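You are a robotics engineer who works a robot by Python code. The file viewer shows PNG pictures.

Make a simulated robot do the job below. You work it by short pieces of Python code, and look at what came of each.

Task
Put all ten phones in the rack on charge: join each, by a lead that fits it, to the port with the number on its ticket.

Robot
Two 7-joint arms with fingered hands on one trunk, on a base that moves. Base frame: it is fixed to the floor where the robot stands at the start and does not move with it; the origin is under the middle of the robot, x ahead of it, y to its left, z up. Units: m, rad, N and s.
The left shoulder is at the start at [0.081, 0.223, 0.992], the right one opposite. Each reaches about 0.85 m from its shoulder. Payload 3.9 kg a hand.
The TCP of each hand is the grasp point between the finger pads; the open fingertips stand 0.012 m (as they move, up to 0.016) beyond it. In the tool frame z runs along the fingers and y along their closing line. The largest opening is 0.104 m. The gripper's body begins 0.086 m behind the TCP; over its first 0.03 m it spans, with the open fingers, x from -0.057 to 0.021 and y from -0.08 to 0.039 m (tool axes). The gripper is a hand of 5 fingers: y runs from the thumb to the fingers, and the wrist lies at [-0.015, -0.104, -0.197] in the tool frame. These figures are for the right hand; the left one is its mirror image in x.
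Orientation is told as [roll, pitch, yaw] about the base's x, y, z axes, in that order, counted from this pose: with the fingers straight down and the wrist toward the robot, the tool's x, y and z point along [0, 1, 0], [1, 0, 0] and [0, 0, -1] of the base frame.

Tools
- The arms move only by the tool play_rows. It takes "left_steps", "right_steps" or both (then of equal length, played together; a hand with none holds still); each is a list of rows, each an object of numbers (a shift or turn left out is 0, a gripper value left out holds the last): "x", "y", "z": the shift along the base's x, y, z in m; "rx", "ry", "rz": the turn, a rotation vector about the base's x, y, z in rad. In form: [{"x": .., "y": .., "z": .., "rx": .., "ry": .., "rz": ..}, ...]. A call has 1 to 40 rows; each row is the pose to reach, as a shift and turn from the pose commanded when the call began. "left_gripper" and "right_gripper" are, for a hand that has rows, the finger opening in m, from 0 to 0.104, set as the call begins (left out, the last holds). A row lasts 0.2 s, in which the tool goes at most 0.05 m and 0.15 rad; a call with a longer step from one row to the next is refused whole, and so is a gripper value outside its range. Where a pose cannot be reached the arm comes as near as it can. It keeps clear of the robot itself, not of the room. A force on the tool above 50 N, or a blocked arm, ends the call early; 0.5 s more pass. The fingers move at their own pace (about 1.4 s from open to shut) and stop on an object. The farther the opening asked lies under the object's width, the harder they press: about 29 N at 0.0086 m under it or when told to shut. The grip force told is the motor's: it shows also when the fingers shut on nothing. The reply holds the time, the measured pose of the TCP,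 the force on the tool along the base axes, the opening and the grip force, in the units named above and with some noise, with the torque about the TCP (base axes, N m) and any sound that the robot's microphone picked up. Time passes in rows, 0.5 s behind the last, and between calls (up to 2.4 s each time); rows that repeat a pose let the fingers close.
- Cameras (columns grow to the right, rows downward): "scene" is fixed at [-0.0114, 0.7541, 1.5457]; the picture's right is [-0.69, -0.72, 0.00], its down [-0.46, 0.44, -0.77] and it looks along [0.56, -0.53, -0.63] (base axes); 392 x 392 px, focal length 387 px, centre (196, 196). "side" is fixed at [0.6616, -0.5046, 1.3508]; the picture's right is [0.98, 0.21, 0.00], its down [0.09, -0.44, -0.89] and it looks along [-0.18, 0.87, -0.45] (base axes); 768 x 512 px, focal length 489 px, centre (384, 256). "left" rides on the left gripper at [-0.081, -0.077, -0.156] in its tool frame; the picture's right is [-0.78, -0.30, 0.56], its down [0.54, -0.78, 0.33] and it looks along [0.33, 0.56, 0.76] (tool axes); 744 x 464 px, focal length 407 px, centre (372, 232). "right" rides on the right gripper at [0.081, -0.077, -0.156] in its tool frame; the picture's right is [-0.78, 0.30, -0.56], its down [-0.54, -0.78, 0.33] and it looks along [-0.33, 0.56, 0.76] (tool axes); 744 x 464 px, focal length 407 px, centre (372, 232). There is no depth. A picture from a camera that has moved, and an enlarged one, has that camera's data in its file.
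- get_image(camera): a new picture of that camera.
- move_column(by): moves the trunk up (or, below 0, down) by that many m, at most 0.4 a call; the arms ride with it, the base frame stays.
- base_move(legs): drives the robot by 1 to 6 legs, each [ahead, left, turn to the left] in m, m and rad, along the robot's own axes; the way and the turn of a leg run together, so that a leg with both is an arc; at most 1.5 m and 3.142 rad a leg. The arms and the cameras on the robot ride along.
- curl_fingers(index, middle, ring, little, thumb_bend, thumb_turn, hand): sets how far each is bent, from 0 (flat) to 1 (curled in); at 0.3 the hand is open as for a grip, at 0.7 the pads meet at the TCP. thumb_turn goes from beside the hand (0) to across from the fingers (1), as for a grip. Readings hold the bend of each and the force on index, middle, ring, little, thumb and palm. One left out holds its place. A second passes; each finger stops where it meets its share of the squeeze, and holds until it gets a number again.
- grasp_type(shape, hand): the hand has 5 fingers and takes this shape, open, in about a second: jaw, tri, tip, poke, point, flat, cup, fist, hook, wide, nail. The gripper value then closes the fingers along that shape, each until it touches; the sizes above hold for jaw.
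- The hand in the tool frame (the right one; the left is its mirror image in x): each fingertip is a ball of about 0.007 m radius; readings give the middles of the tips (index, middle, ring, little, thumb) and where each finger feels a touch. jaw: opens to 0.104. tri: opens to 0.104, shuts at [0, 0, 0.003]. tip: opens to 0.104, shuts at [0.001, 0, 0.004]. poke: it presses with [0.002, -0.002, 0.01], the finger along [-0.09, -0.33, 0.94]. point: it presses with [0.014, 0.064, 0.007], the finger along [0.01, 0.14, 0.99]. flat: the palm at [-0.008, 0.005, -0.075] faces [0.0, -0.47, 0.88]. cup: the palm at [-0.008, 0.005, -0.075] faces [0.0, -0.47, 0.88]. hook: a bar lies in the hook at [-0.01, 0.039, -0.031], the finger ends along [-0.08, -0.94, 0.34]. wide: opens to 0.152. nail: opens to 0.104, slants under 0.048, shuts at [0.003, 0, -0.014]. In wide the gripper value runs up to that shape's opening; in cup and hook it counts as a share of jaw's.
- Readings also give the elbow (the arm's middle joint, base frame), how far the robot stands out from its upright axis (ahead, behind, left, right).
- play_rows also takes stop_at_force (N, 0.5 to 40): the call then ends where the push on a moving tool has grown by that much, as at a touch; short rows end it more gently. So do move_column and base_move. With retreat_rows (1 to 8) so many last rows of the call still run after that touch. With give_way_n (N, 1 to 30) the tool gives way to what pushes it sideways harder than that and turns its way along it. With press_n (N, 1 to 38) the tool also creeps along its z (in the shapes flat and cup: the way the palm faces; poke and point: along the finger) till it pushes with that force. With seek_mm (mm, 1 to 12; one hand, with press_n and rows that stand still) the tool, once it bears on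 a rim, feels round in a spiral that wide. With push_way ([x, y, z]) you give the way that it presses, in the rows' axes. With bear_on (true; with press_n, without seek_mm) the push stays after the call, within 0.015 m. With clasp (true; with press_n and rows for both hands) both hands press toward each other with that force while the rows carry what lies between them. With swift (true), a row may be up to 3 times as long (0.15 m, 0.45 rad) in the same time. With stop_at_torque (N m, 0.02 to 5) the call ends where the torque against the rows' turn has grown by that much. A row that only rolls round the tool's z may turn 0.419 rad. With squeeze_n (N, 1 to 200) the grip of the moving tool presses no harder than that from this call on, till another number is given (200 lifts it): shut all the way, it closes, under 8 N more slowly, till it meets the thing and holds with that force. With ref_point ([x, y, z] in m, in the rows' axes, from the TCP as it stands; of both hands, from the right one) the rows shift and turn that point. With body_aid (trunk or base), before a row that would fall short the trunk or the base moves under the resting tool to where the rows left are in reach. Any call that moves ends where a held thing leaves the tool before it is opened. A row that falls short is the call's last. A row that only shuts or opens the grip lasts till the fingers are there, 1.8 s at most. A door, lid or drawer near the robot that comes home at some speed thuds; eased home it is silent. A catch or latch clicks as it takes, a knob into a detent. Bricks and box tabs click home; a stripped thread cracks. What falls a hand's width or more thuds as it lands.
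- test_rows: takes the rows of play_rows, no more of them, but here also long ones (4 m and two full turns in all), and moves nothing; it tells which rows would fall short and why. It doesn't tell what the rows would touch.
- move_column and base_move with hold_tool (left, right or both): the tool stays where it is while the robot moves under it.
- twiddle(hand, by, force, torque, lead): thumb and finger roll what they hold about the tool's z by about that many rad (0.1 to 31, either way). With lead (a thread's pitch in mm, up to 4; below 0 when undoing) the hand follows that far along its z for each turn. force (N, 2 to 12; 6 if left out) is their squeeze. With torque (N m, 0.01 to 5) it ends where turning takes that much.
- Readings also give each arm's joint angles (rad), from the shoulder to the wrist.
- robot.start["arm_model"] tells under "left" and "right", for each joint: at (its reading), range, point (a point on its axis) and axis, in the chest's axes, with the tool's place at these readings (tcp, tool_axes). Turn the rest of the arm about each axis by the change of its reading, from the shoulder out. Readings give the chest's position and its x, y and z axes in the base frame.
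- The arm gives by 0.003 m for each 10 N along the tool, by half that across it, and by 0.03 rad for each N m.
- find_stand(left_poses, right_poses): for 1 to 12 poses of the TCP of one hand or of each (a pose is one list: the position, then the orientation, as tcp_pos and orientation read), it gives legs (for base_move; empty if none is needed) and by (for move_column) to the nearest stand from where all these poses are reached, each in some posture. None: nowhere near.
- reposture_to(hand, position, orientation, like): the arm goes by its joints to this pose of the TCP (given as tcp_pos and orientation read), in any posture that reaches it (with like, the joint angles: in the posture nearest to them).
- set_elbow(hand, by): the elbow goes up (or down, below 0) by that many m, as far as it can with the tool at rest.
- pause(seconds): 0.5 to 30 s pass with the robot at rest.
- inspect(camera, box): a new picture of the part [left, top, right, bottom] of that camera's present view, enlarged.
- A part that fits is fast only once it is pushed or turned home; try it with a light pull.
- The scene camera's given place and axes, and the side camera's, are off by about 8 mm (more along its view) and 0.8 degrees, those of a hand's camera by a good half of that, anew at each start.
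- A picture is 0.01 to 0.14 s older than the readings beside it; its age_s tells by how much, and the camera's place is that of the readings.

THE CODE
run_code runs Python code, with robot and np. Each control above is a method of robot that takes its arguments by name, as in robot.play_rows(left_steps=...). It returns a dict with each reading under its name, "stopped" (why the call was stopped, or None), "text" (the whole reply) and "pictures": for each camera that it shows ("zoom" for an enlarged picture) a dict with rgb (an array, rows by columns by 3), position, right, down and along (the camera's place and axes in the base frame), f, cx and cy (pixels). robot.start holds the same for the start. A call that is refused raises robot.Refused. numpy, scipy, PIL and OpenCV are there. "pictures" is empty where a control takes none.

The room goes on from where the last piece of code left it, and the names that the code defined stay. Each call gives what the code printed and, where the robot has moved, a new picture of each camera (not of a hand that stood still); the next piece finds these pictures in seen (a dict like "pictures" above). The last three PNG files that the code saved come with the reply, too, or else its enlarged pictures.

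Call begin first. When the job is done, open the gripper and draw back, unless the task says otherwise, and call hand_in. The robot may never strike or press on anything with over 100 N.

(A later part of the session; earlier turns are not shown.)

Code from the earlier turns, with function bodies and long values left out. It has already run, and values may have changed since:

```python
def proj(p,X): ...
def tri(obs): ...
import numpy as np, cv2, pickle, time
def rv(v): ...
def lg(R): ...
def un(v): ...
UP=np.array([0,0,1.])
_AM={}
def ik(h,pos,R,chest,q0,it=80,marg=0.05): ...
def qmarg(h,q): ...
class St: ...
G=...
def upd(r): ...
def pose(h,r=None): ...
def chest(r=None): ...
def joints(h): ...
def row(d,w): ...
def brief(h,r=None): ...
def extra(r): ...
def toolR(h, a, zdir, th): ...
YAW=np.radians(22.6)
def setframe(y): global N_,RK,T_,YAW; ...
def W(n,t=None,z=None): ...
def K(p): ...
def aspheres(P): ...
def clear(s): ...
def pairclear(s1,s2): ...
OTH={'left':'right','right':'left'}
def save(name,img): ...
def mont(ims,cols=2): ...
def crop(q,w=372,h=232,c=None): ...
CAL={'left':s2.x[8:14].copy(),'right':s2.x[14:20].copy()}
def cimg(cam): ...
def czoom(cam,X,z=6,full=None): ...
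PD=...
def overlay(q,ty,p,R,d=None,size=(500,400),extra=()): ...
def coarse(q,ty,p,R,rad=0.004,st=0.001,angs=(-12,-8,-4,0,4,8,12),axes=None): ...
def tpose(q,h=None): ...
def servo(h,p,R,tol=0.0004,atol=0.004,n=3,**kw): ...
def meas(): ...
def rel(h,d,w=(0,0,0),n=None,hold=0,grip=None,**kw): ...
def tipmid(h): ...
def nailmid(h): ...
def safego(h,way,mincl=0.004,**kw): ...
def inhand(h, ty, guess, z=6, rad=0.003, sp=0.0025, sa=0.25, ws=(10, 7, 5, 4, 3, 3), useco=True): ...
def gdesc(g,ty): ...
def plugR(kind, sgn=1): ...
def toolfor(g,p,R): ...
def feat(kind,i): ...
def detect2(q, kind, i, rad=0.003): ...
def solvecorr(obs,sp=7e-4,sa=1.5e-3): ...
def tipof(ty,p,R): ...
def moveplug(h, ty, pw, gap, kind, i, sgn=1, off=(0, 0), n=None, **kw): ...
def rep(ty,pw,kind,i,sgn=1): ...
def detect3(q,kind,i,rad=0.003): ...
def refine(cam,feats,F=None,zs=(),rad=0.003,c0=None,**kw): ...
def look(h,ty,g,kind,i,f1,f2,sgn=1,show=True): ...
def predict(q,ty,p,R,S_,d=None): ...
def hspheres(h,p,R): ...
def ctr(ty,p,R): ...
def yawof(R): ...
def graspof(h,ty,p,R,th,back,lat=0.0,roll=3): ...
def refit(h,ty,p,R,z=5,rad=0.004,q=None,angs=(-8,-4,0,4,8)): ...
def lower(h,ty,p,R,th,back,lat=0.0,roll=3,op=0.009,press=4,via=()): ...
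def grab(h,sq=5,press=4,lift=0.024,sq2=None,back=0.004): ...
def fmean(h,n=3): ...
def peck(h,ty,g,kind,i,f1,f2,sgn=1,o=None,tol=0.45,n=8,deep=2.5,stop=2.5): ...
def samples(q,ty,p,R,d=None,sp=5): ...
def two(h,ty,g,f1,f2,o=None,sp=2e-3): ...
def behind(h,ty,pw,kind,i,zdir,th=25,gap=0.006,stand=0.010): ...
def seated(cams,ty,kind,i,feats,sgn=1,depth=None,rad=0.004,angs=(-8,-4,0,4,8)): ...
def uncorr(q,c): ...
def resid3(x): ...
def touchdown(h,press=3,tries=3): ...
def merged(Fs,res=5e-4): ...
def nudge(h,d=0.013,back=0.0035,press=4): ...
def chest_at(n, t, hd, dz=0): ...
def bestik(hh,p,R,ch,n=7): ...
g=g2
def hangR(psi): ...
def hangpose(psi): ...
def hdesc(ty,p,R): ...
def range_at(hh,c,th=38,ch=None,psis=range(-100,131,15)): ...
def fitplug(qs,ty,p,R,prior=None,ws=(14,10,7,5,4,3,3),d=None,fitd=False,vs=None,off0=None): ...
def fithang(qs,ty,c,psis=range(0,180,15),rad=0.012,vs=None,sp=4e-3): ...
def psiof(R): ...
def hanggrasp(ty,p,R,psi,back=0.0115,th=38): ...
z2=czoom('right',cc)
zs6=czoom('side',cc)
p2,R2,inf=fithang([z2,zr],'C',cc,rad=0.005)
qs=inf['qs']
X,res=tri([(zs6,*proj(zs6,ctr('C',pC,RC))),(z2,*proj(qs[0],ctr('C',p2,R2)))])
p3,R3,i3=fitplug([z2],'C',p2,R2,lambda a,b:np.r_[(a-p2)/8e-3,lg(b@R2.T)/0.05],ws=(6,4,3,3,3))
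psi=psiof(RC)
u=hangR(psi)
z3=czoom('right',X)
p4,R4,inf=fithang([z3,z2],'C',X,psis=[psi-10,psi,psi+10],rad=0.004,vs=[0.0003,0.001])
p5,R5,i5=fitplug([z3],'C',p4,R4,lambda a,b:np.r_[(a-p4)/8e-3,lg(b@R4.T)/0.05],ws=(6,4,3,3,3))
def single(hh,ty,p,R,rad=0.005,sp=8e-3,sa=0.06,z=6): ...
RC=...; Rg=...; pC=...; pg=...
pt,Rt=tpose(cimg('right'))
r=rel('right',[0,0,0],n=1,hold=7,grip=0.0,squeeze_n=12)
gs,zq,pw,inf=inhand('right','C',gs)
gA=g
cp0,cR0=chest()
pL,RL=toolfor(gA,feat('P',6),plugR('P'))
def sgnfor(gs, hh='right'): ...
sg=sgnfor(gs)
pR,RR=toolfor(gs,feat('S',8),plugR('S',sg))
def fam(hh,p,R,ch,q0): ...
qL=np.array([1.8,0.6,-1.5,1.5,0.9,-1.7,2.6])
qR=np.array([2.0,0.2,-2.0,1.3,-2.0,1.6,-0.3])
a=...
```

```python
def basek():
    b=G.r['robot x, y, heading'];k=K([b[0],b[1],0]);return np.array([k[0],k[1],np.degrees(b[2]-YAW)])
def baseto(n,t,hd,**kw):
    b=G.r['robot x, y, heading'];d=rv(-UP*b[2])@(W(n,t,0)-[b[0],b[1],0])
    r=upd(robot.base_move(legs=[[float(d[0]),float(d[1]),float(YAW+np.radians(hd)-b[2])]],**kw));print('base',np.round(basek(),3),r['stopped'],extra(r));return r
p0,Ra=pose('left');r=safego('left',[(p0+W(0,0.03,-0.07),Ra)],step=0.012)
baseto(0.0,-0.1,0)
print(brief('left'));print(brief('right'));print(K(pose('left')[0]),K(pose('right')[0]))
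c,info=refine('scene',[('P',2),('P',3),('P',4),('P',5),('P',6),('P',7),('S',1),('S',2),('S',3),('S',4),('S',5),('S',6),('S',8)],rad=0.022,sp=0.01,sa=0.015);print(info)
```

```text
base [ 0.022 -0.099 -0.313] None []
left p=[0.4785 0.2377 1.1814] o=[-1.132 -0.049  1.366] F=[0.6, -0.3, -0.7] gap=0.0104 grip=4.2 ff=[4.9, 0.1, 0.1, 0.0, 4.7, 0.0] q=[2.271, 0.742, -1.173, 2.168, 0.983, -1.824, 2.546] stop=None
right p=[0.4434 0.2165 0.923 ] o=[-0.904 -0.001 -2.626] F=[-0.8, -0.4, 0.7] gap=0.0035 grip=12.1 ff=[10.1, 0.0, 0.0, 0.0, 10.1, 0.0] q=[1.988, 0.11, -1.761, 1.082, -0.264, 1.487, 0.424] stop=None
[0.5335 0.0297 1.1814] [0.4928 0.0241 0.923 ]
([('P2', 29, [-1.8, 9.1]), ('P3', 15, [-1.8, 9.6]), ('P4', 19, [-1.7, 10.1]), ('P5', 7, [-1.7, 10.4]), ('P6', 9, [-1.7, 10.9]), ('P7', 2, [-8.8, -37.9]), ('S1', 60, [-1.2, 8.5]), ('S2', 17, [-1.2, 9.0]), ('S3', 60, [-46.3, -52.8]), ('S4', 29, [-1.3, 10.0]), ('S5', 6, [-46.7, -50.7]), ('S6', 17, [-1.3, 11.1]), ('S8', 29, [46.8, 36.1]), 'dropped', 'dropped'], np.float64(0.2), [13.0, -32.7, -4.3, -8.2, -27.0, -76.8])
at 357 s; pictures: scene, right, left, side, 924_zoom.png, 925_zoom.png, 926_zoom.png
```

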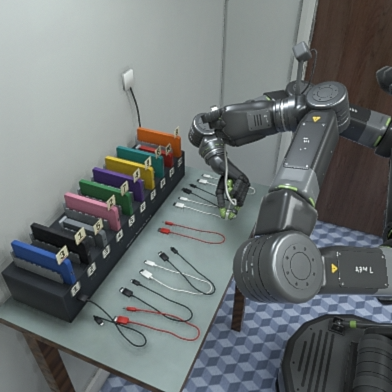

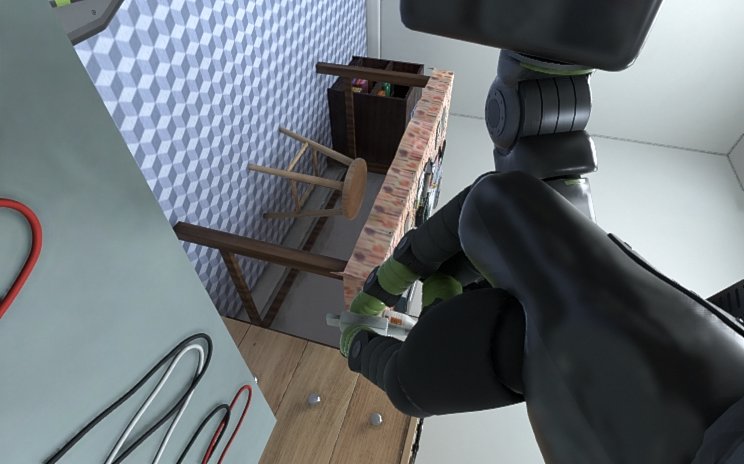

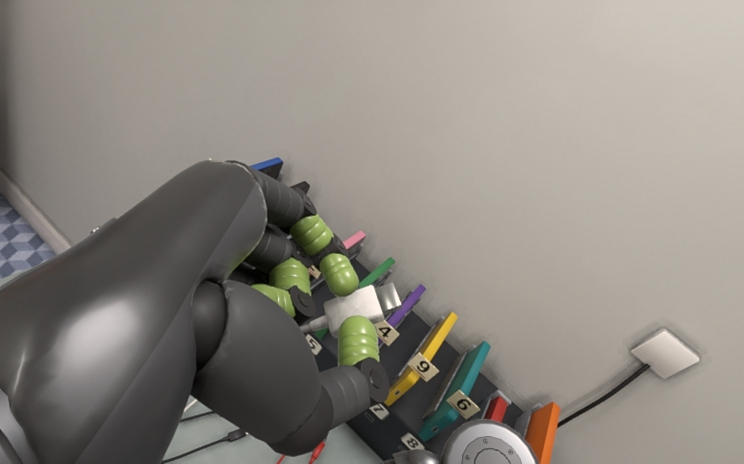

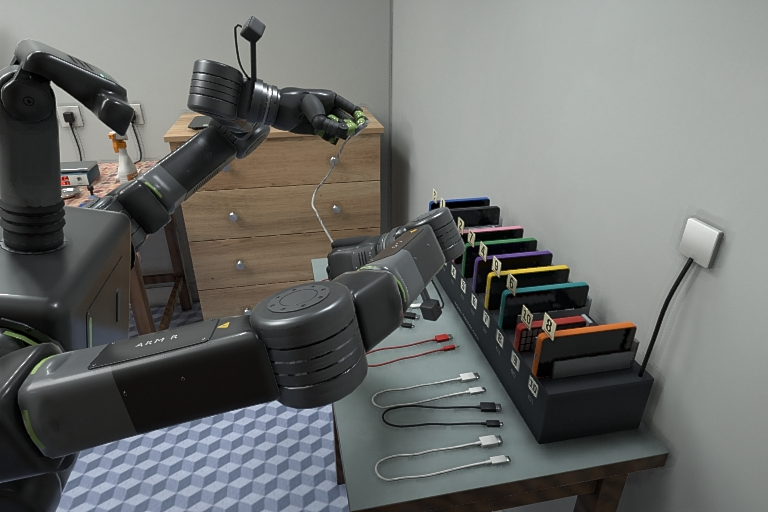

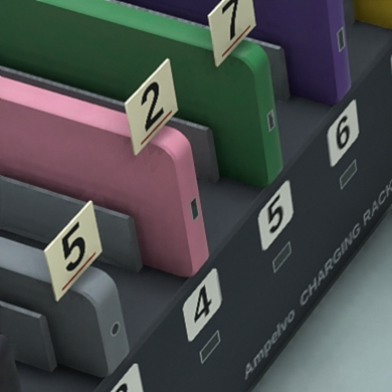

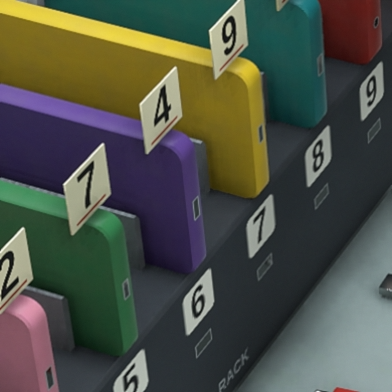

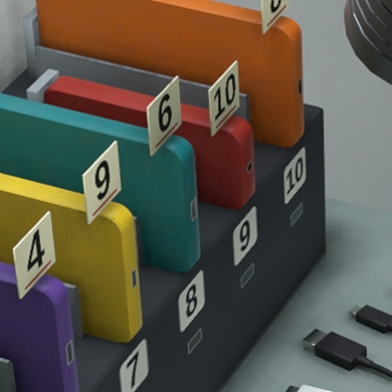

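```python
import inspect as _insp
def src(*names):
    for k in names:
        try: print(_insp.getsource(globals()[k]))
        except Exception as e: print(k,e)
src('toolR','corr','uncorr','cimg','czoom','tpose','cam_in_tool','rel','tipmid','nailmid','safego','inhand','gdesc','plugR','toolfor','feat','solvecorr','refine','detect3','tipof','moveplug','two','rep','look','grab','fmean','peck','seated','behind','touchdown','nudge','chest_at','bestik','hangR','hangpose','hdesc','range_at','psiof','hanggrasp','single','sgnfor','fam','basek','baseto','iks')
```

```text
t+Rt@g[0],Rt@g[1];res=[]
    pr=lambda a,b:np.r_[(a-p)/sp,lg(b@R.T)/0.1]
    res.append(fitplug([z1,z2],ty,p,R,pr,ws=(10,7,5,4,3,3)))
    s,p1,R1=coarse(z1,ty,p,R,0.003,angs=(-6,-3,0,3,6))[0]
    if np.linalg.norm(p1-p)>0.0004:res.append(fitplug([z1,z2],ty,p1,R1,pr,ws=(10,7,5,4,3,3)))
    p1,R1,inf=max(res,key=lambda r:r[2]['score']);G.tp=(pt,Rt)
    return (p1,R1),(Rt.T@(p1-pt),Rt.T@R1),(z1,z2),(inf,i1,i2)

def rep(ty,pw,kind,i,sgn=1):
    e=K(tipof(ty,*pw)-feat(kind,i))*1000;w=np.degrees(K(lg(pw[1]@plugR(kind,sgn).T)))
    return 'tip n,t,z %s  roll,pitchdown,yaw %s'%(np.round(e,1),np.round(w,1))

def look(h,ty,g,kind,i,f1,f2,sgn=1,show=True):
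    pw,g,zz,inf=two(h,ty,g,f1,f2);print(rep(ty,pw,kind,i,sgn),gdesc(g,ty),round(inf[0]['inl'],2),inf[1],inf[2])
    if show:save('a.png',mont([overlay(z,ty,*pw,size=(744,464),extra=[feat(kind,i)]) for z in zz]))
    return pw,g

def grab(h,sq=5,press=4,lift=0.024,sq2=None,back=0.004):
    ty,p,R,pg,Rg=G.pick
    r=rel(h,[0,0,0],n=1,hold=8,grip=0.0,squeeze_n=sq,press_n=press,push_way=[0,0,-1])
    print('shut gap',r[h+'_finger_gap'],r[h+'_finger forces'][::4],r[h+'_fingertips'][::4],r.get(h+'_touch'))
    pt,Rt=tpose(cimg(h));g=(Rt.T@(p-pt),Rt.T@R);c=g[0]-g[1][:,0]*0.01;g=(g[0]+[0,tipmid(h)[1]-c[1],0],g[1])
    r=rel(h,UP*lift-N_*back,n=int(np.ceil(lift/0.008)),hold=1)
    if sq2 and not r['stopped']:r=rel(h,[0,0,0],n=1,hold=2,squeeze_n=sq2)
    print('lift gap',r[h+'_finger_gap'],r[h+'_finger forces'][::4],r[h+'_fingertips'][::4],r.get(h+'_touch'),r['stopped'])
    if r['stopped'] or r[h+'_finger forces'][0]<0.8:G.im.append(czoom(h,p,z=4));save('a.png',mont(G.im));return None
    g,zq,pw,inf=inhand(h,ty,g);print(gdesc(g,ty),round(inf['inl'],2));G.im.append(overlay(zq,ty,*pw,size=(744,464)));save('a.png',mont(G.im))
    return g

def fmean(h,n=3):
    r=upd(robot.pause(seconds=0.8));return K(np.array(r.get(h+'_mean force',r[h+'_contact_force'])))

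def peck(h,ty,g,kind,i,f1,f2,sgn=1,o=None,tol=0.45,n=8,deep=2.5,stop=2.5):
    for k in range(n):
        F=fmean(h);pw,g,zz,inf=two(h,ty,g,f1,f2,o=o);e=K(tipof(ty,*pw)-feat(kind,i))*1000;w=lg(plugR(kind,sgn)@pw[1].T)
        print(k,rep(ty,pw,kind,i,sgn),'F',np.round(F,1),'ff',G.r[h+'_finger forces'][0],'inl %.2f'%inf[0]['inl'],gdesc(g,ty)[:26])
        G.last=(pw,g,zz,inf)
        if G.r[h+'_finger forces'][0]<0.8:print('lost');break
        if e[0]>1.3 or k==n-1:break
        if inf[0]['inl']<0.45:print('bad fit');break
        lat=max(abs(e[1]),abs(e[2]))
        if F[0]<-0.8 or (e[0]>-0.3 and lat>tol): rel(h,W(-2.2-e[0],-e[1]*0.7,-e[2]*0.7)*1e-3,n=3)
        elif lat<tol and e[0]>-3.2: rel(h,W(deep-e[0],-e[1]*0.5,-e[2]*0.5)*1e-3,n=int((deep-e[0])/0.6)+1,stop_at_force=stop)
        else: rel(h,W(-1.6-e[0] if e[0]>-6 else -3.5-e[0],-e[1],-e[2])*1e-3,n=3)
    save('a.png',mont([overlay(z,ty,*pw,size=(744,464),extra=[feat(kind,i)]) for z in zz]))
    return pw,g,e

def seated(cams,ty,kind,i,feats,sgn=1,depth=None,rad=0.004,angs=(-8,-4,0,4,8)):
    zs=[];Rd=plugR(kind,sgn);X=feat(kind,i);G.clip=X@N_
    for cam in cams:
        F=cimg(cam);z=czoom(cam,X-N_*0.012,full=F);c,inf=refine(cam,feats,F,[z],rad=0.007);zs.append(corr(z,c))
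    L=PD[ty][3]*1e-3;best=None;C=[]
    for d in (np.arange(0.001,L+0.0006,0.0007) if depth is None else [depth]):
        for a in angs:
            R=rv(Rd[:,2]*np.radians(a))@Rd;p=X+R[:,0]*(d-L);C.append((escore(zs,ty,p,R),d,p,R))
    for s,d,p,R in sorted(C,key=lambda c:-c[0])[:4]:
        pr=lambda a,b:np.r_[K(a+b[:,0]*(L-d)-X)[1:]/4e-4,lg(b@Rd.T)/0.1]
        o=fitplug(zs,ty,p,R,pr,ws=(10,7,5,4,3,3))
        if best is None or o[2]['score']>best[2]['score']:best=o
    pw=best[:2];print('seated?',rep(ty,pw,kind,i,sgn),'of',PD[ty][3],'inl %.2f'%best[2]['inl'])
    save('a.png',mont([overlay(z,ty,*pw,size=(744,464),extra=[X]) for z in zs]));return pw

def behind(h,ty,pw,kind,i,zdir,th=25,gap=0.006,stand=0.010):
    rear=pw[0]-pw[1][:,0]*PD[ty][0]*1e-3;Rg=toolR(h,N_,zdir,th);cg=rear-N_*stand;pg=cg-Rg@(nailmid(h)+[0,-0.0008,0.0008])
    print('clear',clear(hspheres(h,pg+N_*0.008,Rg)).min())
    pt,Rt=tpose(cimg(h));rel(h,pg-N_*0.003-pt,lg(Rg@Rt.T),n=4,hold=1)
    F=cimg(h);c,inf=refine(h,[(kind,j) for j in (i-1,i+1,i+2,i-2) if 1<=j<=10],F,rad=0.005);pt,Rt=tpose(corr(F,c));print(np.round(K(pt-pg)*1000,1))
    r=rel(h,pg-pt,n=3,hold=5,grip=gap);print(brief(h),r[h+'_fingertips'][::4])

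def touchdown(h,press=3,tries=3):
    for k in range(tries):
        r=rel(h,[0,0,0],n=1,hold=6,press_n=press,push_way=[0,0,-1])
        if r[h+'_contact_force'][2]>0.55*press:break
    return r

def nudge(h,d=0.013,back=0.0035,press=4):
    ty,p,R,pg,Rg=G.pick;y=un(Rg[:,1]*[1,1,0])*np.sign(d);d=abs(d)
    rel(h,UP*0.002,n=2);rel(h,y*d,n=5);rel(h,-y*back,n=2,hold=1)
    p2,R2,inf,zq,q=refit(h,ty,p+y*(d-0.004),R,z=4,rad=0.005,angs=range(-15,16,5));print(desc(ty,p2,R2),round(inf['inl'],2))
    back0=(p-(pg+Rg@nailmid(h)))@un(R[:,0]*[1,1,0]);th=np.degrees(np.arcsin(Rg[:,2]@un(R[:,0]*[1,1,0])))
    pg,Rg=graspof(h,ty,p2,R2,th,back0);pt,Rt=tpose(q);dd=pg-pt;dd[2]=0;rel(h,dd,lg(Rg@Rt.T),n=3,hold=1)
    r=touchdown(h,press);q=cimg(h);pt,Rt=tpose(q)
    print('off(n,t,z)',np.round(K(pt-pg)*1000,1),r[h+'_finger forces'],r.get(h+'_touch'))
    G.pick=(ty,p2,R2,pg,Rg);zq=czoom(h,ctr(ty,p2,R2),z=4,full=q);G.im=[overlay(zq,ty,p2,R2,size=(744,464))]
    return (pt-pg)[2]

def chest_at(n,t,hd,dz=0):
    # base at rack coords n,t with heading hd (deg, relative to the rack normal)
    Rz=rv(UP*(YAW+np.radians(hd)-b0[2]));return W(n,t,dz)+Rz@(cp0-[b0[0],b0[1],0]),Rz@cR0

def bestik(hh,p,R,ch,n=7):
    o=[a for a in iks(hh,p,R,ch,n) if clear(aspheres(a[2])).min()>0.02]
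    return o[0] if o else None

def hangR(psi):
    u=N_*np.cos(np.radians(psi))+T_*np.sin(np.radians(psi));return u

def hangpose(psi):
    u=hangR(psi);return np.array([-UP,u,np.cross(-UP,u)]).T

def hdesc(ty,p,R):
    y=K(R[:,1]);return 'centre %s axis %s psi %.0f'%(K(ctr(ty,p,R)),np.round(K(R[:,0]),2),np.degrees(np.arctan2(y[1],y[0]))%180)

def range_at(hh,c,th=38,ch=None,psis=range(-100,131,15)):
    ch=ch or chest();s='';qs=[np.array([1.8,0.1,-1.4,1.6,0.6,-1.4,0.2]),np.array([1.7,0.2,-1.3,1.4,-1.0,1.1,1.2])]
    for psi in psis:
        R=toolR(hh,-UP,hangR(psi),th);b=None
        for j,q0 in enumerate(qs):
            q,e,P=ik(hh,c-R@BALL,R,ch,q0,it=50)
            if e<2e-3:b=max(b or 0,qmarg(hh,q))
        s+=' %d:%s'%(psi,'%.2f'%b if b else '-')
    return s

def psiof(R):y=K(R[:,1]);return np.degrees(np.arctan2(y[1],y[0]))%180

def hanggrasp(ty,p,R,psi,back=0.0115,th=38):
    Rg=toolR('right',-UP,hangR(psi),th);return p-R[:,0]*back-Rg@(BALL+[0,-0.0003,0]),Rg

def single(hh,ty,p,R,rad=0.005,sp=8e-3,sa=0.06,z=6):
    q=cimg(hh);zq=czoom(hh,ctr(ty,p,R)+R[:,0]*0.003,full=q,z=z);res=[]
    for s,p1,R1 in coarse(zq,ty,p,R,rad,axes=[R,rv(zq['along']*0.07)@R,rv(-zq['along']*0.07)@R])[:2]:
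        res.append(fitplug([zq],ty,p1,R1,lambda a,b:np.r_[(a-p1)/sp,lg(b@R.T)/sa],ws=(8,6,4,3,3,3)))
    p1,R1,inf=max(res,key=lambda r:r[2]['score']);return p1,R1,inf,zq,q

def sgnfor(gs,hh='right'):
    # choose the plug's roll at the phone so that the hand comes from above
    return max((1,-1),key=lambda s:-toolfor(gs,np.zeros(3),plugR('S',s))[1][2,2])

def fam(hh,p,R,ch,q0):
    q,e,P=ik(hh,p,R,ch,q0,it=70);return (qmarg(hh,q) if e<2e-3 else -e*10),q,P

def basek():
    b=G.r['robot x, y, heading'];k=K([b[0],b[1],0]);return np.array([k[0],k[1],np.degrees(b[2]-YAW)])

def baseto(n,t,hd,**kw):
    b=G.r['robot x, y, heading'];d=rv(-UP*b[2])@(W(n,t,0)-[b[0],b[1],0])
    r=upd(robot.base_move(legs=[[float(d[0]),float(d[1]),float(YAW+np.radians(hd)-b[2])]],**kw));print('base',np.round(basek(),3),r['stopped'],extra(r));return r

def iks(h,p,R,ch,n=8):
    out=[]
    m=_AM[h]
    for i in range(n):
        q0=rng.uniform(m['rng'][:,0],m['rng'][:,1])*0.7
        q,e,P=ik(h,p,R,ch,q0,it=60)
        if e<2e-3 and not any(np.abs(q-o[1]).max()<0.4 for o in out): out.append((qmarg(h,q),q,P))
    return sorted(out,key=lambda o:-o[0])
at 357 s; pictures: none, as the robot has not moved
```

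```python
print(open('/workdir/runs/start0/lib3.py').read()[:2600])
save('a.png',mont([cimg('side'),cv2.resize(cimg('scene')['rgb'],(512,512)),cimg('left'),cimg('right')]))
print(brief('left'));print(brief('right'))
```

```text
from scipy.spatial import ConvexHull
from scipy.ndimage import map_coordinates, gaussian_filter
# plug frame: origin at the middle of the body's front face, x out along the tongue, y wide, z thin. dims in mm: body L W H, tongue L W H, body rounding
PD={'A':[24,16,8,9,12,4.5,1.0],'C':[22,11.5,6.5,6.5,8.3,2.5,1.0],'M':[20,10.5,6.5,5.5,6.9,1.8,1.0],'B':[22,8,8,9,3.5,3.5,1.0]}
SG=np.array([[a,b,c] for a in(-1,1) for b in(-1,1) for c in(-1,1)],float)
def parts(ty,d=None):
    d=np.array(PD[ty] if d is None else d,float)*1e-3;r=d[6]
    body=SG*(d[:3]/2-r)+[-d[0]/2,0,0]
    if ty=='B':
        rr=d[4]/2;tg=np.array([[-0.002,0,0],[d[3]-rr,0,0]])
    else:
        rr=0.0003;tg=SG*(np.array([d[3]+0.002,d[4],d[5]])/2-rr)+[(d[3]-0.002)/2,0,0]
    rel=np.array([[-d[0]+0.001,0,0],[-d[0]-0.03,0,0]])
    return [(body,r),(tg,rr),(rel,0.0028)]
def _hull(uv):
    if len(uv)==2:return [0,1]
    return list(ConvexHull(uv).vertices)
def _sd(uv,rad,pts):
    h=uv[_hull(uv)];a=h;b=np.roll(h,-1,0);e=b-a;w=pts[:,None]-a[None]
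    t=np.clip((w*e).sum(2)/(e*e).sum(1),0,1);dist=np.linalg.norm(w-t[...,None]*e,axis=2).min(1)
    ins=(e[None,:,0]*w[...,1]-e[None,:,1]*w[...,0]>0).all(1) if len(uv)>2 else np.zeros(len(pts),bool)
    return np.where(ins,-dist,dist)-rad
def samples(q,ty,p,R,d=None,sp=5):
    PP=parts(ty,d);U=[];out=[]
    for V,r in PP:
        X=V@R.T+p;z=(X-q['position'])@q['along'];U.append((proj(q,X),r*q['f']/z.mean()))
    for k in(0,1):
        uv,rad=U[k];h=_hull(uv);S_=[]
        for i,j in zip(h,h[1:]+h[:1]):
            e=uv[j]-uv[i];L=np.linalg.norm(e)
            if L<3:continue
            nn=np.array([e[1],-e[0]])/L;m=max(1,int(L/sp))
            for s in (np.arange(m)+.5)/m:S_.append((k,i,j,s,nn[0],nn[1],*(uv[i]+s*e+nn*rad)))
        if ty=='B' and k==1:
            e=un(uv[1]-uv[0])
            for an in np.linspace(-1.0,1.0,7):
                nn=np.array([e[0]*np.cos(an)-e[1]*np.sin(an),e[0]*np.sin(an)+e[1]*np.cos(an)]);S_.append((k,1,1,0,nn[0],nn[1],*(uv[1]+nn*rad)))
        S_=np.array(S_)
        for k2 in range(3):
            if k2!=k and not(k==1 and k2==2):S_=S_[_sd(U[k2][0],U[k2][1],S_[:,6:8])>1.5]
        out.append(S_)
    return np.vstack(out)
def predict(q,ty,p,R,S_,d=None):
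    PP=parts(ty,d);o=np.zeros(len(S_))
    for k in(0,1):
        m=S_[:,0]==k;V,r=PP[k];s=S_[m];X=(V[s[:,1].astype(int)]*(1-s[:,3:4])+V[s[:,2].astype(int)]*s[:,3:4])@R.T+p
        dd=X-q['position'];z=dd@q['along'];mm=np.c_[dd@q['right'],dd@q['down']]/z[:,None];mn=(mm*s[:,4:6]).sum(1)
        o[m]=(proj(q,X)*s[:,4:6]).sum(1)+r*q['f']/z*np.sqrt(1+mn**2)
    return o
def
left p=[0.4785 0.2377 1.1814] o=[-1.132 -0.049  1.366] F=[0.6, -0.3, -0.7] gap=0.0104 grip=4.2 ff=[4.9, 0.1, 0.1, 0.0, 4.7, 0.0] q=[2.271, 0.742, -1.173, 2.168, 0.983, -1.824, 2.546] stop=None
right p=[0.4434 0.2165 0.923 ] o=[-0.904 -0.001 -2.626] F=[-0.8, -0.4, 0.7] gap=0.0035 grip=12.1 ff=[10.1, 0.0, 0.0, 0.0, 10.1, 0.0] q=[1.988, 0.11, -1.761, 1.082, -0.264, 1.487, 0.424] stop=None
at 357 s; pictures: a.png
```

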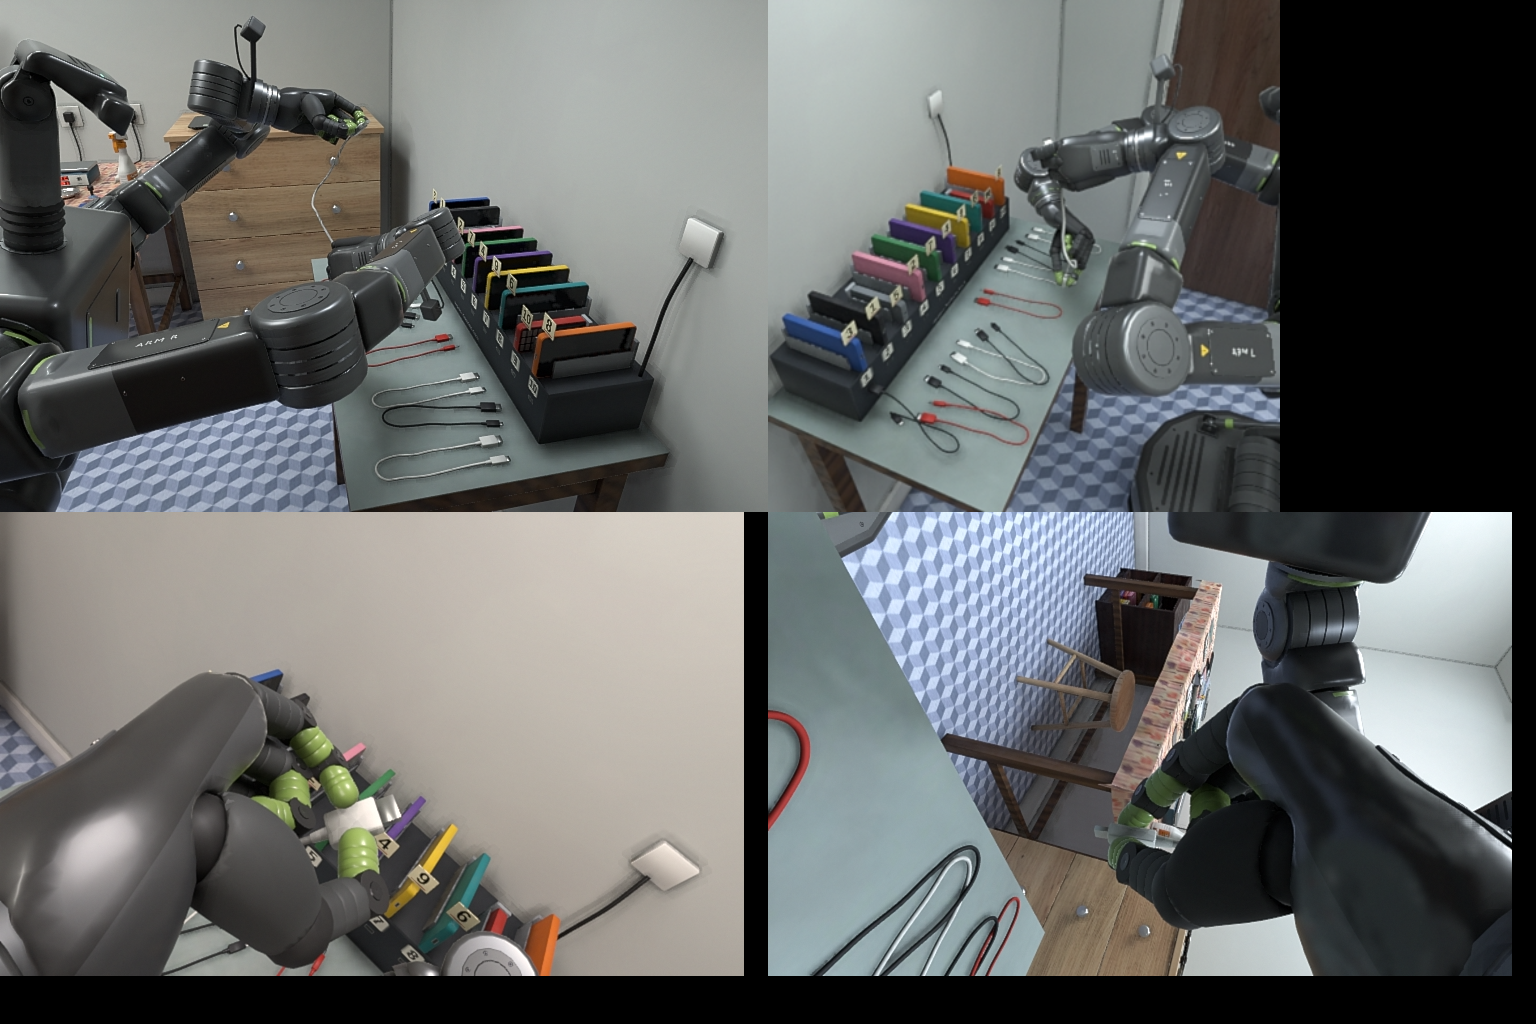

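```python
F=cimg('scene');obs=[];ims=[]
for kind,i in [('P',j) for j in range(2,10)]+[('S',j) for j in range(1,10)]:
    X=feat(kind,i);q=czoom('scene',X,full=F);Xs=X
    # shift search centre by the known offset
    q2=dict(q,cx=q['cx']-1.5,cy=q['cy']+10)
    uv,s=detect3(q2,kind,i,0.004)
    print(kind,i,round(s,1),np.round(uv-proj(q,X),1),'gz %.2f'%(un(X-F['position'])@N_), 'px/mm %.2f'%(q['f']/np.linalg.norm(X-q['position'])/1000))
    im=q['rgb'].copy();cv2.drawMarker(im,(int(uv[0]),int(uv[1])),(255,0,255),cv2.MARKER_CROSS,4,1)
    ims.append(cv2.resize(crop(dict(rgb=im),80,80,uv.astype(int)),(240,240),interpolation=cv2.INTER_CUBIC))
    obs.append((q,X,uv,s))
save('a.png',mont(ims,6))
```

```text
P 2 38.7 [-1.8  9.2] gz 0.47 px/mm 2.45
P 3 35.4 [-1.7  9.6] gz 0.46 px/mm 2.38
P 4 34.4 [-1.7 10.1] gz 0.44 px/mm 2.30
P 5 29.4 [-1.8 10.4] gz 0.43 px/mm 2.23
P 6 28.7 [-1.7 10.9] gz 0.41 px/mm 2.15
P 7 28.0 [-1.9 11.2] gz 0.40 px/mm 2.08
P 8 25.1 [-1.8 11.5] gz 0.39 px/mm 2.01
P 9 26.6 [-1.9 11.9] gz 0.37 px/mm 1.94
S 1 44.7 [-1.4  7.1] gz 0.51 px/mm 2.70
S 2 62.5 [-1.2  9.1] gz 0.50 px/mm 2.62
S 3 22.1 [-1.9 11.2] gz 0.48 px/mm 2.51
S 4 29.1 [0.3 7.8] gz 0.46 px/mm 2.44
S 5 26.6 [-1.9 11.1] gz 0.45 px/mm 2.35
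S 6 27.6 [-0.   7.9] gz 0.43 px/mm 2.26
S 7 32.5 [0.8 8.1] gz 0.41 px/mm 2.18
S 8 24.7 [-0.1  8.5] gz 0.40 px/mm 2.09
S 9 26.8 [-2.2 13.9] gz 0.38 px/mm 2.00
at 357 s; pictures: a.png
```

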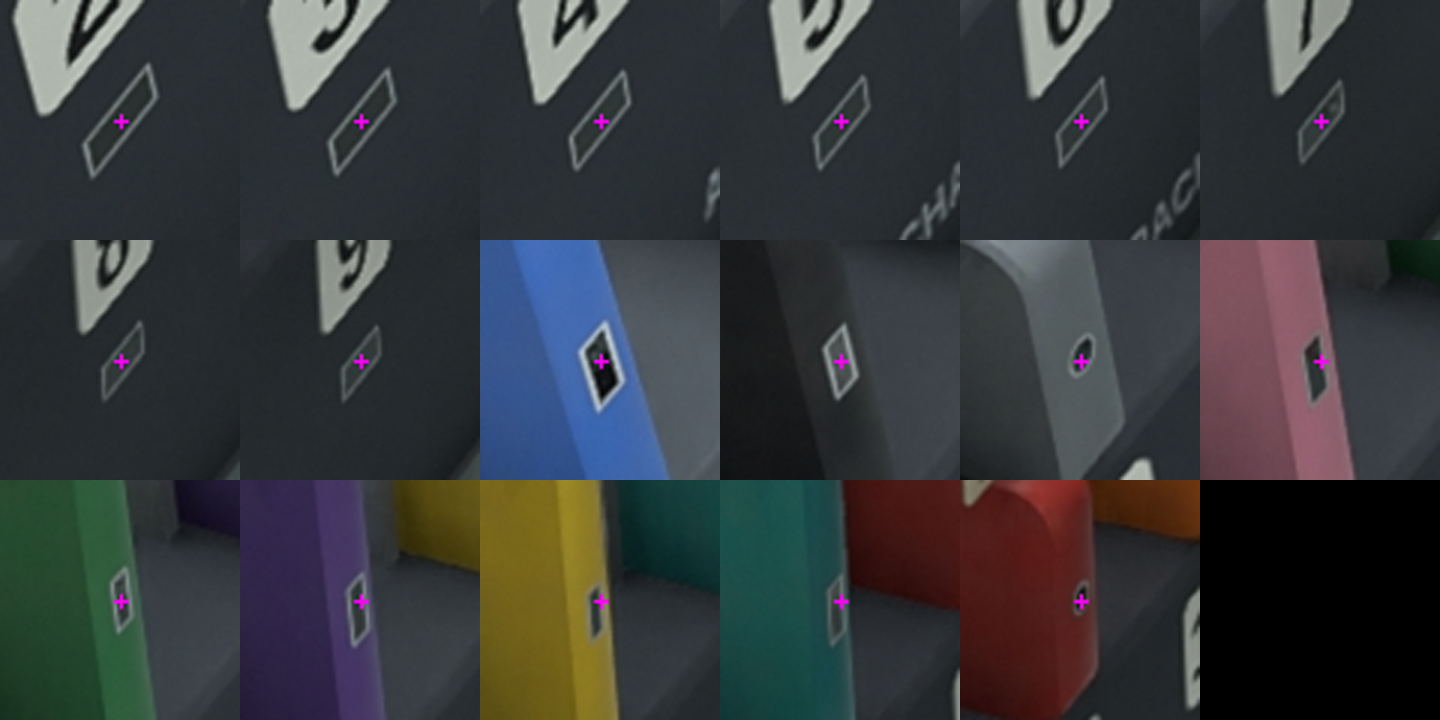

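```python
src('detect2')
O=[]
for (q,X,uv,s),(kind,i) in zip(obs,[('P',j) for j in range(2,10)]+[('S',j) for j in range(1,10)]):
    q2=dict(q,cx=q['cx']-1.8,cy=q['cy']+10.5)
    uv2,s2=detect2(q2,kind,i,0.003);print(kind,i,np.round(uv2-proj(q,X),1),round(s2,1))
    O.append((q,X,uv if kind=='P' else uv2))
c,res=solvecorr(O,sp=0.008,sa=0.014);print(c,np.round(res.reshape(-1,2),1).tolist())
```

```text
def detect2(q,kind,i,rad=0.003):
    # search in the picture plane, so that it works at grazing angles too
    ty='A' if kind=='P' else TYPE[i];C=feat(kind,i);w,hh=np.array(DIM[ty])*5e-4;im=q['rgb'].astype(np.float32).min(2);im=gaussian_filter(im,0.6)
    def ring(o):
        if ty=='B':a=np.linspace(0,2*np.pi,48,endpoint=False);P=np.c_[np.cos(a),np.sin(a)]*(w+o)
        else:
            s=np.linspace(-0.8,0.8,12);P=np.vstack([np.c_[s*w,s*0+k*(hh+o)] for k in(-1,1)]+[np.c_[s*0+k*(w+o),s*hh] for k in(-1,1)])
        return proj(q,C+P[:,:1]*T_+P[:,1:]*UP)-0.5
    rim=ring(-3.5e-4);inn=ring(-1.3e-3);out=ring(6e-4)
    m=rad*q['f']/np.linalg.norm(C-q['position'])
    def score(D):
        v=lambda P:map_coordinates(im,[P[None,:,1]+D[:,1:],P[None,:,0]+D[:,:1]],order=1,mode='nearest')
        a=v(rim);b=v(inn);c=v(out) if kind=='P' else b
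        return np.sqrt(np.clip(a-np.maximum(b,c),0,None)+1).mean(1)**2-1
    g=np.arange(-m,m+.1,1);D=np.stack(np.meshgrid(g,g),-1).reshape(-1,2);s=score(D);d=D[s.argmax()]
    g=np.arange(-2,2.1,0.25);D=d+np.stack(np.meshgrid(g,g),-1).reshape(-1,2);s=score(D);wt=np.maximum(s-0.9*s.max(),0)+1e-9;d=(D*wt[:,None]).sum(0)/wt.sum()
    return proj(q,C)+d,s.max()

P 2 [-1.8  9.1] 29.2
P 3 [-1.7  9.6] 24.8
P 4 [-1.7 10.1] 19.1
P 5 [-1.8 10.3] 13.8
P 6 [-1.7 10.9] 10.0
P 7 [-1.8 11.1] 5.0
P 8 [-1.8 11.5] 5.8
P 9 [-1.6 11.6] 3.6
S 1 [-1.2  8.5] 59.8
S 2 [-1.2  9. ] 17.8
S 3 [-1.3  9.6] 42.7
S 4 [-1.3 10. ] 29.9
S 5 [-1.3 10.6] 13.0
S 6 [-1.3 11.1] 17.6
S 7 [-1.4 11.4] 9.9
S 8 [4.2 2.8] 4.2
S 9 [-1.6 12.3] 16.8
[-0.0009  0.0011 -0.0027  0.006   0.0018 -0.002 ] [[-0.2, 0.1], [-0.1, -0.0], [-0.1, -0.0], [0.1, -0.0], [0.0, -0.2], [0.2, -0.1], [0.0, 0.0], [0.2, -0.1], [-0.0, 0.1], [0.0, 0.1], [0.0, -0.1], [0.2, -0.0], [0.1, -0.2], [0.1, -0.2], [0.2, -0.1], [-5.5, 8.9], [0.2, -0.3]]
at 357 s; pictures: none, as the robot has not moved
```

```python
O.pop(15);c,res=solvecorr(O,sp=0.008,sa=0.014);CAL['scene']=c;print(c,np.abs(res).max())
lib7='''
def tails(pl,pr,gl,gr,tl,tr):
    a=pl[0]+pl[1]@(gl[0]-gl[1][:,0]*(PD[tl][0]*1e-3+0.008));b=pr[0]+pr[1]@(gr[0]-gr[1][:,0]*(PD[tr][0]*1e-3+0.008));return np.linalg.norm(a-b)
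def rows2(way,step=0.03,ast=0.11,start=None):
    cur=start or (pose('left'),pose('right'));out=[]
    for L,R_ in way:
        L=L or cur[0];R_=R_ or cur[1];n=1;ws=[]
        for (p0,Ra),(p,R) in zip(cur,(L,R_)):
            w=lg(R@Ra.T);ws.append(w);n=max(n,int(np.ceil(max(np.linalg.norm(p-p0)/step,np.linalg.norm(w)/ast))))
        for i in range(1,n+1):
            out.append(tuple((p0+(p-p0)*i/n,rv(w*i/n)@Ra) for (p0,Ra),(p,R),w in zip(cur,(L,R_),ws)))
        cur=(L,R_)
    return out
def sim2(way,cable=None,ch=None,verbose=True):
    q={h:joints(h) for h in OTH};res=[];ch=ch or chest()
    for pr in rows2(way,0.04,0.15):
        al=[];r=[]
        for h,(p,R) in zip(('left','right'),pr):
            q[h],e,P=ik(h,p,R,ch,q[h],it=24);s=np.vstack([hspheres(h,p,R),aspheres(P)]);al.append(s);r+=[e,qmarg(h,q[h]),clear(s).min()]
        r+=[pairclear(*al),tails(*pr,*cable) if cable else 0];res.append(r)
    res=np.array(res);o=dict(eL=res[:,0].max(),mL=res[:,1].min(),cL=res[:,2].min(),eR=res[:,3].max(),mR=res[:,4].min(),cR=res[:,5].min(),pair=res[:,6].min(),cab=res[:,7].max(),cab_end=res[-1,7],pair_end=res[-1,6])
    if verbose:print({k:round(float(v),3) for k,v in o.items()},np.round(q['left'],2),np.round(q['right'],2))
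    o['res']=res;o['q']=q
    return o
def steps2(P,st=None):
    st=st or (pose('left'),pose('right'))
    return {h+'_steps':[row(pr[k][0]-st[k][0],lg(pr[k][1]@st[k][1].T)) for pr in P] for k,h in enumerate(('left','right'))}
def test2(way): return robot.test_rows(**steps2(rows2(way,0.08,0.3)))['text']
def go2(way,step=0.03,ast=0.11,hold=1,**kw):
    P=rows2(way,step,ast);P+=[P[-1]]*hold;st=None
    while P:
        c,P=P[:40],P[40:];r=upd(robot.play_rows(**steps2(c,st),**kw));st=c[-1];ex=extra(r)
        if ex:print('  !',ex)
        if r['stopped']:print('STOP',r['stopped']);break
    return r
def hangtool(gs,ty,c,psi):
    # pose of the right tool that holds the plug nose-down with its middle at c and the fingers toward psi
    Rt=toolR('right',-UP,hangR(psi),np.degrees(np.arcsin(gs[1][2,0])));return c-Rt@ctr(ty,*gs),Rt
def wrist(h,p,R):return p+R@np.array([-0.015 if h=='right' else 0.015,-0.104,-0.197])
'''
open('lib7.py','w').write(lib7);exec(lib7)
gA,zq,pw,inf=inhand('left','A',gA);print(gdesc(gA,'A'),inf['inl']);im=[overlay(zq,'A',*pw,size=(744,464))]
gs,zq,pw,inf=inhand('right','C',gs);print(gdesc(gs,'C'),inf['inl']);im.append(overlay(zq,'C',*pw,size=(744,464)));save('a.png',mont(im))
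pr_=pose('right');print('R z',K(pr_[1][:,2]),'wrist',K(wrist('right',*pr_)))
Lp=toolfor(gA,feat('P',6)-N_*(0.009+0.03),plugR('P',1 if (pose('left')[1]@gA[1])[2,2]>0 else -1));print(K(Lp[0]),K(wrist('left',*Lp)),(pose('left')[1]@gA[1])[2,2])
print(tails(pose('left'),pose('right'),gA,gs,'A','C'))
```

```text
[-0.0002  0.0012 -0.0032  0.0061  0.0012 -0.0015] 0.1275592243398762
c(tool) [-0.6 -0.2 -9.3] axis [-0.916 -0.009  0.401] y [0.008 0.999 0.039] 0.85
c(tool) [0.9 0.2 3.6] axis [ 0.816 -0.137  0.562] y [-0.566  0.005  0.824] 0.9354838709677419
R z [-0.087   0.781  -0.6185] wrist [ 0.6123 -0.1091  1.0565]
[0.6875 0.0157 0.8224] [ 0.5956 -0.0958  0.9927] 0.7529621477531461
0.2357539112471829
at 357 s; pictures: a.png
```

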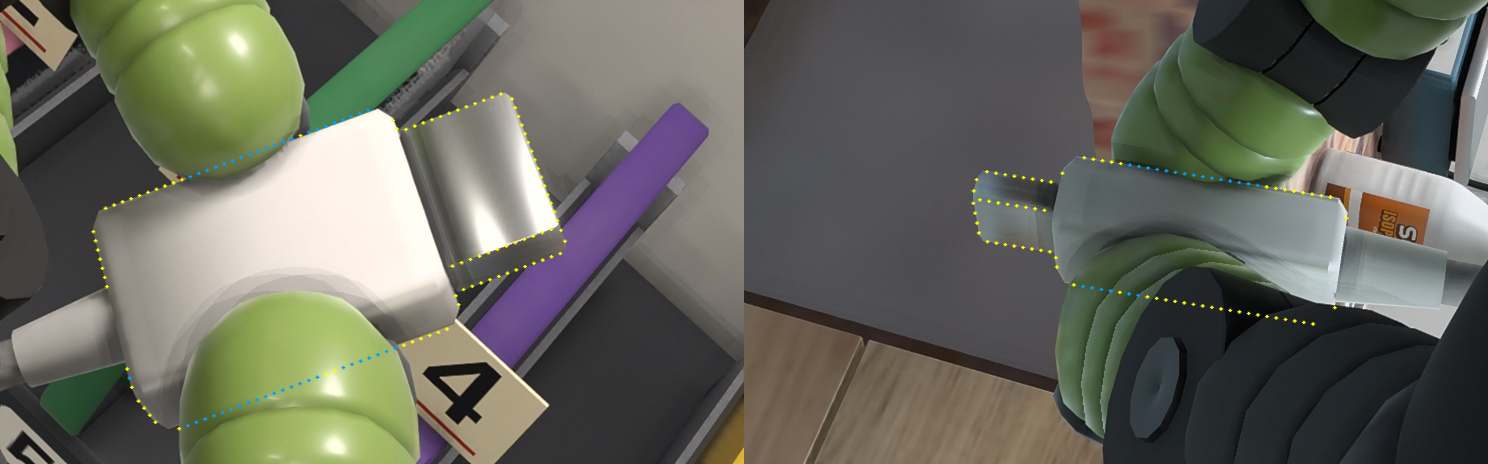

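```python
cab=(gA,gs,'A','C')
Lin=toolfor(gA,feat('P',6)-N_*0.0,plugR('P',1));print('cam clear at full depth',np.round(clear(hspheres('left',*Lin))*1000))
Lp=toolfor(gA,feat('P',6)-N_*(0.009+0.035),plugR('P',1))
Lm=(Lp[0]+W(-0.06,0,0.12),rv(lg(Lp[1]@pose('left')[1].T)*0.7)@pose('left')[1])
for psi in (20,45,70):
  for c in ([0.58,-0.185,0.87],[0.53,-0.16,0.87]):
    Rw=hangtool(gs,'C',W(c),psi);Rm=hangtool(gs,'C',W(0.51,-0.10,0.92),(psi+96)/2)
    print(psi,c,end=' ');sim2([(Lm,Rm),(Lp,Rw)],cab)
```

```text
cam clear at full depth [ 4.  4. 24. 42. 60.  3.  5. 23. 31. 12. 41. 56.  8.  7. 18.]
20 [0.58, -0.185, 0.87] {'eL': 0.004, 'mL': 0.05, 'cL': 0.033, 'eR': 0.0, 'mR': 0.51, 'cR': 0.091, 'pair': 0.036, 'cab': 0.221, 'cab_end': 0.221, 'pair_end': 0.037} [ 1.75  0.18 -1.56  1.23  0.84 -1.96  2.63] [ 1.46  0.94 -1.21  2.   -1.6   0.63  1.83]
20 [0.53, -0.16, 0.87] {'eL': 0.004, 'mL': 0.05, 'cL': 0.033, 'eR': 0.0, 'mR': 0.32, 'cR': 0.091, 'pair': 0.04, 'cab': 0.224, 'cab_end': 0.224, 'pair_end': 0.049} [ 1.75  0.18 -1.56  1.23  0.84 -1.96  2.63] [ 1.35  0.92 -1.1   2.19 -1.86  0.71  2.1 ]
45 [0.58, -0.185, 0.87] {'eL': 0.003, 'mL': 0.05, 'cL': 0.033, 'eR': 0.0, 'mR': 0.541, 'cR': 0.091, 'pair': 0.043, 'cab': 0.222, 'cab_end': 0.222, 'pair_end': 0.047} [ 1.75  0.18 -1.56  1.23  0.84 -1.96  2.63] [ 1.47  0.85 -1.16  1.68 -0.93  0.98  1.  ]
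45 [0.53, -0.16, 0.87] {'eL': 0.003, 'mL': 0.05, 'cL': 0.033, 'eR': 0.0, 'mR': 0.541, 'cR': 0.091, 'pair': 0.044, 'cab': 0.225, 'cab_end': 0.225, 'pair_end': 0.057} [ 1.75  0.18 -1.56  1.23  0.84 -1.96  2.63] [ 1.45  0.9  -1.18  1.9  -1.02  0.86  1.15]
70 [0.58, -0.185, 0.87] {'eL': 0.003, 'mL': 0.05, 'cL': 0.033, 'eR': 0.0, 'mR': 0.5, 'cR': 0.091, 'pair': 0.049, 'cab': 0.223, 'cab_end': 0.223, 'pair_end': 0.055} [ 1.75  0.18 -1.56  1.23  0.84 -1.96  2.63] [ 1.6   0.66 -1.27  1.27 -0.69  1.47  0.57]
70 [0.53, -0.16, 0.87] {'eL': 0.003, 'mL': 0.05, 'cL': 0.033, 'eR': 0.0, 'mR': 0.5, 'cR': 0.091, 'pair': 0.047, 'cab': 0.226, 'cab_end': 0.226, 'pair_end': 0.062} [ 1.75  0.18 -1.56  1.23  0.84 -1.96  2.63] [ 1.55  0.74 -1.24  1.54 -0.72  1.32  0.69]
at 357 s; pictures: none, as the robot has not moved
```

```python
print(_AM['left']['rng'].T, G.r['trunk travel'] if 'trunk travel' in G.r else '', [l for l in G.r['text'].split('\n') if l.startswith(('stands','trunk'))])
qL=np.array([1.75,0.18,-1.56,1.23,0.84,-1.96,2.63]);qR=np.array([1.45,0.9,-1.18,1.9,-1.02,0.86,1.15])
Rw=hangtool(gs,'C',W(0.55,-0.17,0.87),50)
for hd in (-15,0,15):
  for n in (0.02,0.07):
    s=''
    for t in (-0.10,-0.16,-0.22,-0.28):
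        ch=chest_at(n,t,hd);a=fam('left',*Lin,ch,qL);b=fam('left',*Lp,ch,qL);c=fam('right',*Rw,ch,qR)
        s+='  t%.2f: %.2f %.2f R %.2f'%(t,a[0],b[0],c[0])
    print(hd,n,s)
print(chest()[0],chest_at(*basek())[0])
```

```text
[[-1.1519 -0.4014 -2.5656  0.0349 -2.8623 -2.0071 -3.002 ]
 [ 2.9671  2.5656  2.5656  2.5133  2.8623  2.0071  3.002 ]]  ['trunk travel left (down, up): [-0.141, 0.251]', 'stands out: [0.653, 0.434, 0.505, 0.312]']
-15 0.02   t-0.10: -0.12 -0.05 R 0.86  t-0.16: -0.14 -0.09 R 0.74  t-0.22: -0.13 -0.13 R 0.60  t-0.28: 0.05 -0.09 R 0.46
-15 0.07   t-0.10: -0.05 -0.25 R 0.79  t-0.16: -0.08 -0.06 R 0.80  t-0.22: -0.13 -0.14 R 0.69  t-0.28: -0.10 -0.17 R 0.54
0 0.02   t-0.10: -0.11 -0.11 R 0.75  t-0.16: -0.12 -0.11 R 0.75  t-0.22: 0.05 -0.14 R 0.78  t-0.28: 0.10 -0.10 R 0.84
0 0.07   t-0.10: -0.09 -0.02 R 0.54  t-0.16: -0.09 -0.03 R 0.54  t-0.22: -0.12 -0.06 R 0.57  t-0.28: -0.11 -0.09 R 0.65
15 0.02   t-0.10: -1.48 0.08 R 0.53  t-0.16: 0.07 0.08 R 0.51  t-0.22: 0.23 0.10 R 0.53  t-0.28: 0.32 0.14 R 0.59
15 0.07   t-0.10: 0.08 -0.10 R 0.34  t-0.16: 0.06 -0.09 R 0.32  t-0.22: 0.08 -0.11 R 0.34  t-0.28: 0.12 -0.09 R 0.40
[ 0.0932 -0.069   1.0196] [ 0.0971 -0.0687  1.0152]
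at 357 s; pictures: none, as the robot has not moved
```

```python
for dz in (0,0.08,0.16,0.24):
  for hd in (0,12):
    s=''
    for n,t in ((0.02,-0.10),(0.07,-0.10),(0.02,-0.2),(0.07,-0.2)):
        ch=chest_at(n,t,hd,dz);a=fam('left',*Lin,ch,qL);b=fam('left',*Lp,ch,qL);c=fam('right',*Rw,ch,qR)
        s+='  (%.2f,%.2f): %.2f %.2f R %.2f'%(n,t,a[0],b[0],c[0])
    print(dz,hd,s,np.round(a[1],2))
print(np.round(chest()[1],3),np.round(cR0,3))
```

```text
0 0   (0.02,-0.10): -0.11 -0.11 R 0.75  (0.07,-0.10): -0.09 -0.02 R 0.54  (0.02,-0.20): -0.06 -0.13 R 0.76  (0.07,-0.20): -0.11 -0.05 R 0.56 [ 1.67  0.44 -1.42  1.44  0.71 -1.96  2.5 ]
0 12   (0.02,-0.10): -0.49 0.05 R 0.57  (0.07,-0.10): -0.08 -0.07 R 0.37  (0.02,-0.20): 0.23 0.05 R 0.56  (0.07,-0.20): -0.07 -0.08 R 0.37 [ 1.5   0.04 -1.09  1.16  0.26 -1.96  2.18]
0.08 0   (0.02,-0.10): 0.15 -0.10 R 0.79  (0.07,-0.10): -0.15 -0.29 R 0.58  (0.02,-0.20): 0.17 0.06 R 0.81  (0.07,-0.20): -0.02 -0.62 R 0.60 [ 1.03  0.1  -0.53  1.39 -0.36 -1.96  1.9 ]
0.08 12   (0.02,-0.10): -0.86 0.10 R 0.61  (0.07,-0.10): 0.11 -0.17 R 0.42  (0.02,-0.20): 0.24 0.17 R 0.61  (0.07,-0.20): 0.15 0.05 R 0.42 [ 1.2  -0.09 -0.77  1.11 -0.22 -1.85  2.01]
0.16 0   (0.02,-0.10): 0.24 0.23 R 0.89  (0.07,-0.10): 0.22 0.17 R 0.69  (0.02,-0.20): 0.37 0.29 R 0.91  (0.07,-0.20): 0.29 0.26 R 0.71 [ 0.87 -0.04 -0.34  1.28 -0.61 -1.72  1.87]
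0.16 12   (0.02,-0.10): -1.39 -0.03 R 0.71  (0.07,-0.10): 0.06 0.08 R 0.53  (0.02,-0.20): 0.16 0.25 R 0.71  (0.07,-0.20): 0.25 0.24 R 0.53 [ 1.07 -0.15 -0.68  0.97 -0.38 -1.66  2.05]
0.24 0   (0.02,-0.10): 0.09 0.22 R 1.06  (0.07,-0.10): 0.22 0.19 R 0.86  (0.02,-0.20): 0.37 0.36 R 0.92  (0.07,-0.20): 0.36 0.32 R 0.88 [ 0.83 -0.05 -0.35  1.08 -0.61 -1.54  2.02]
0.24 12   (0.02,-0.10): -1.36 -1.11 R 0.88  (0.07,-0.10): -0.83 0.07 R 0.70  (0.02,-0.20): -0.17 0.20 R 0.88  (0.07,-0.20): 0.21 0.24 R 0.70 [ 1.05 -0.19 -0.71  0.71 -0.39 -1.45  2.19]
[[ 0.899 -0.387  0.206]
 [ 0.377  0.922  0.088]
 [-0.224 -0.001  0.975]] [[ 0.973  0.     0.231]
 [-0.     1.     0.001]
 [-0.231 -0.001  0.973]]
at 357 s; pictures: none, as the robot has not moved
```

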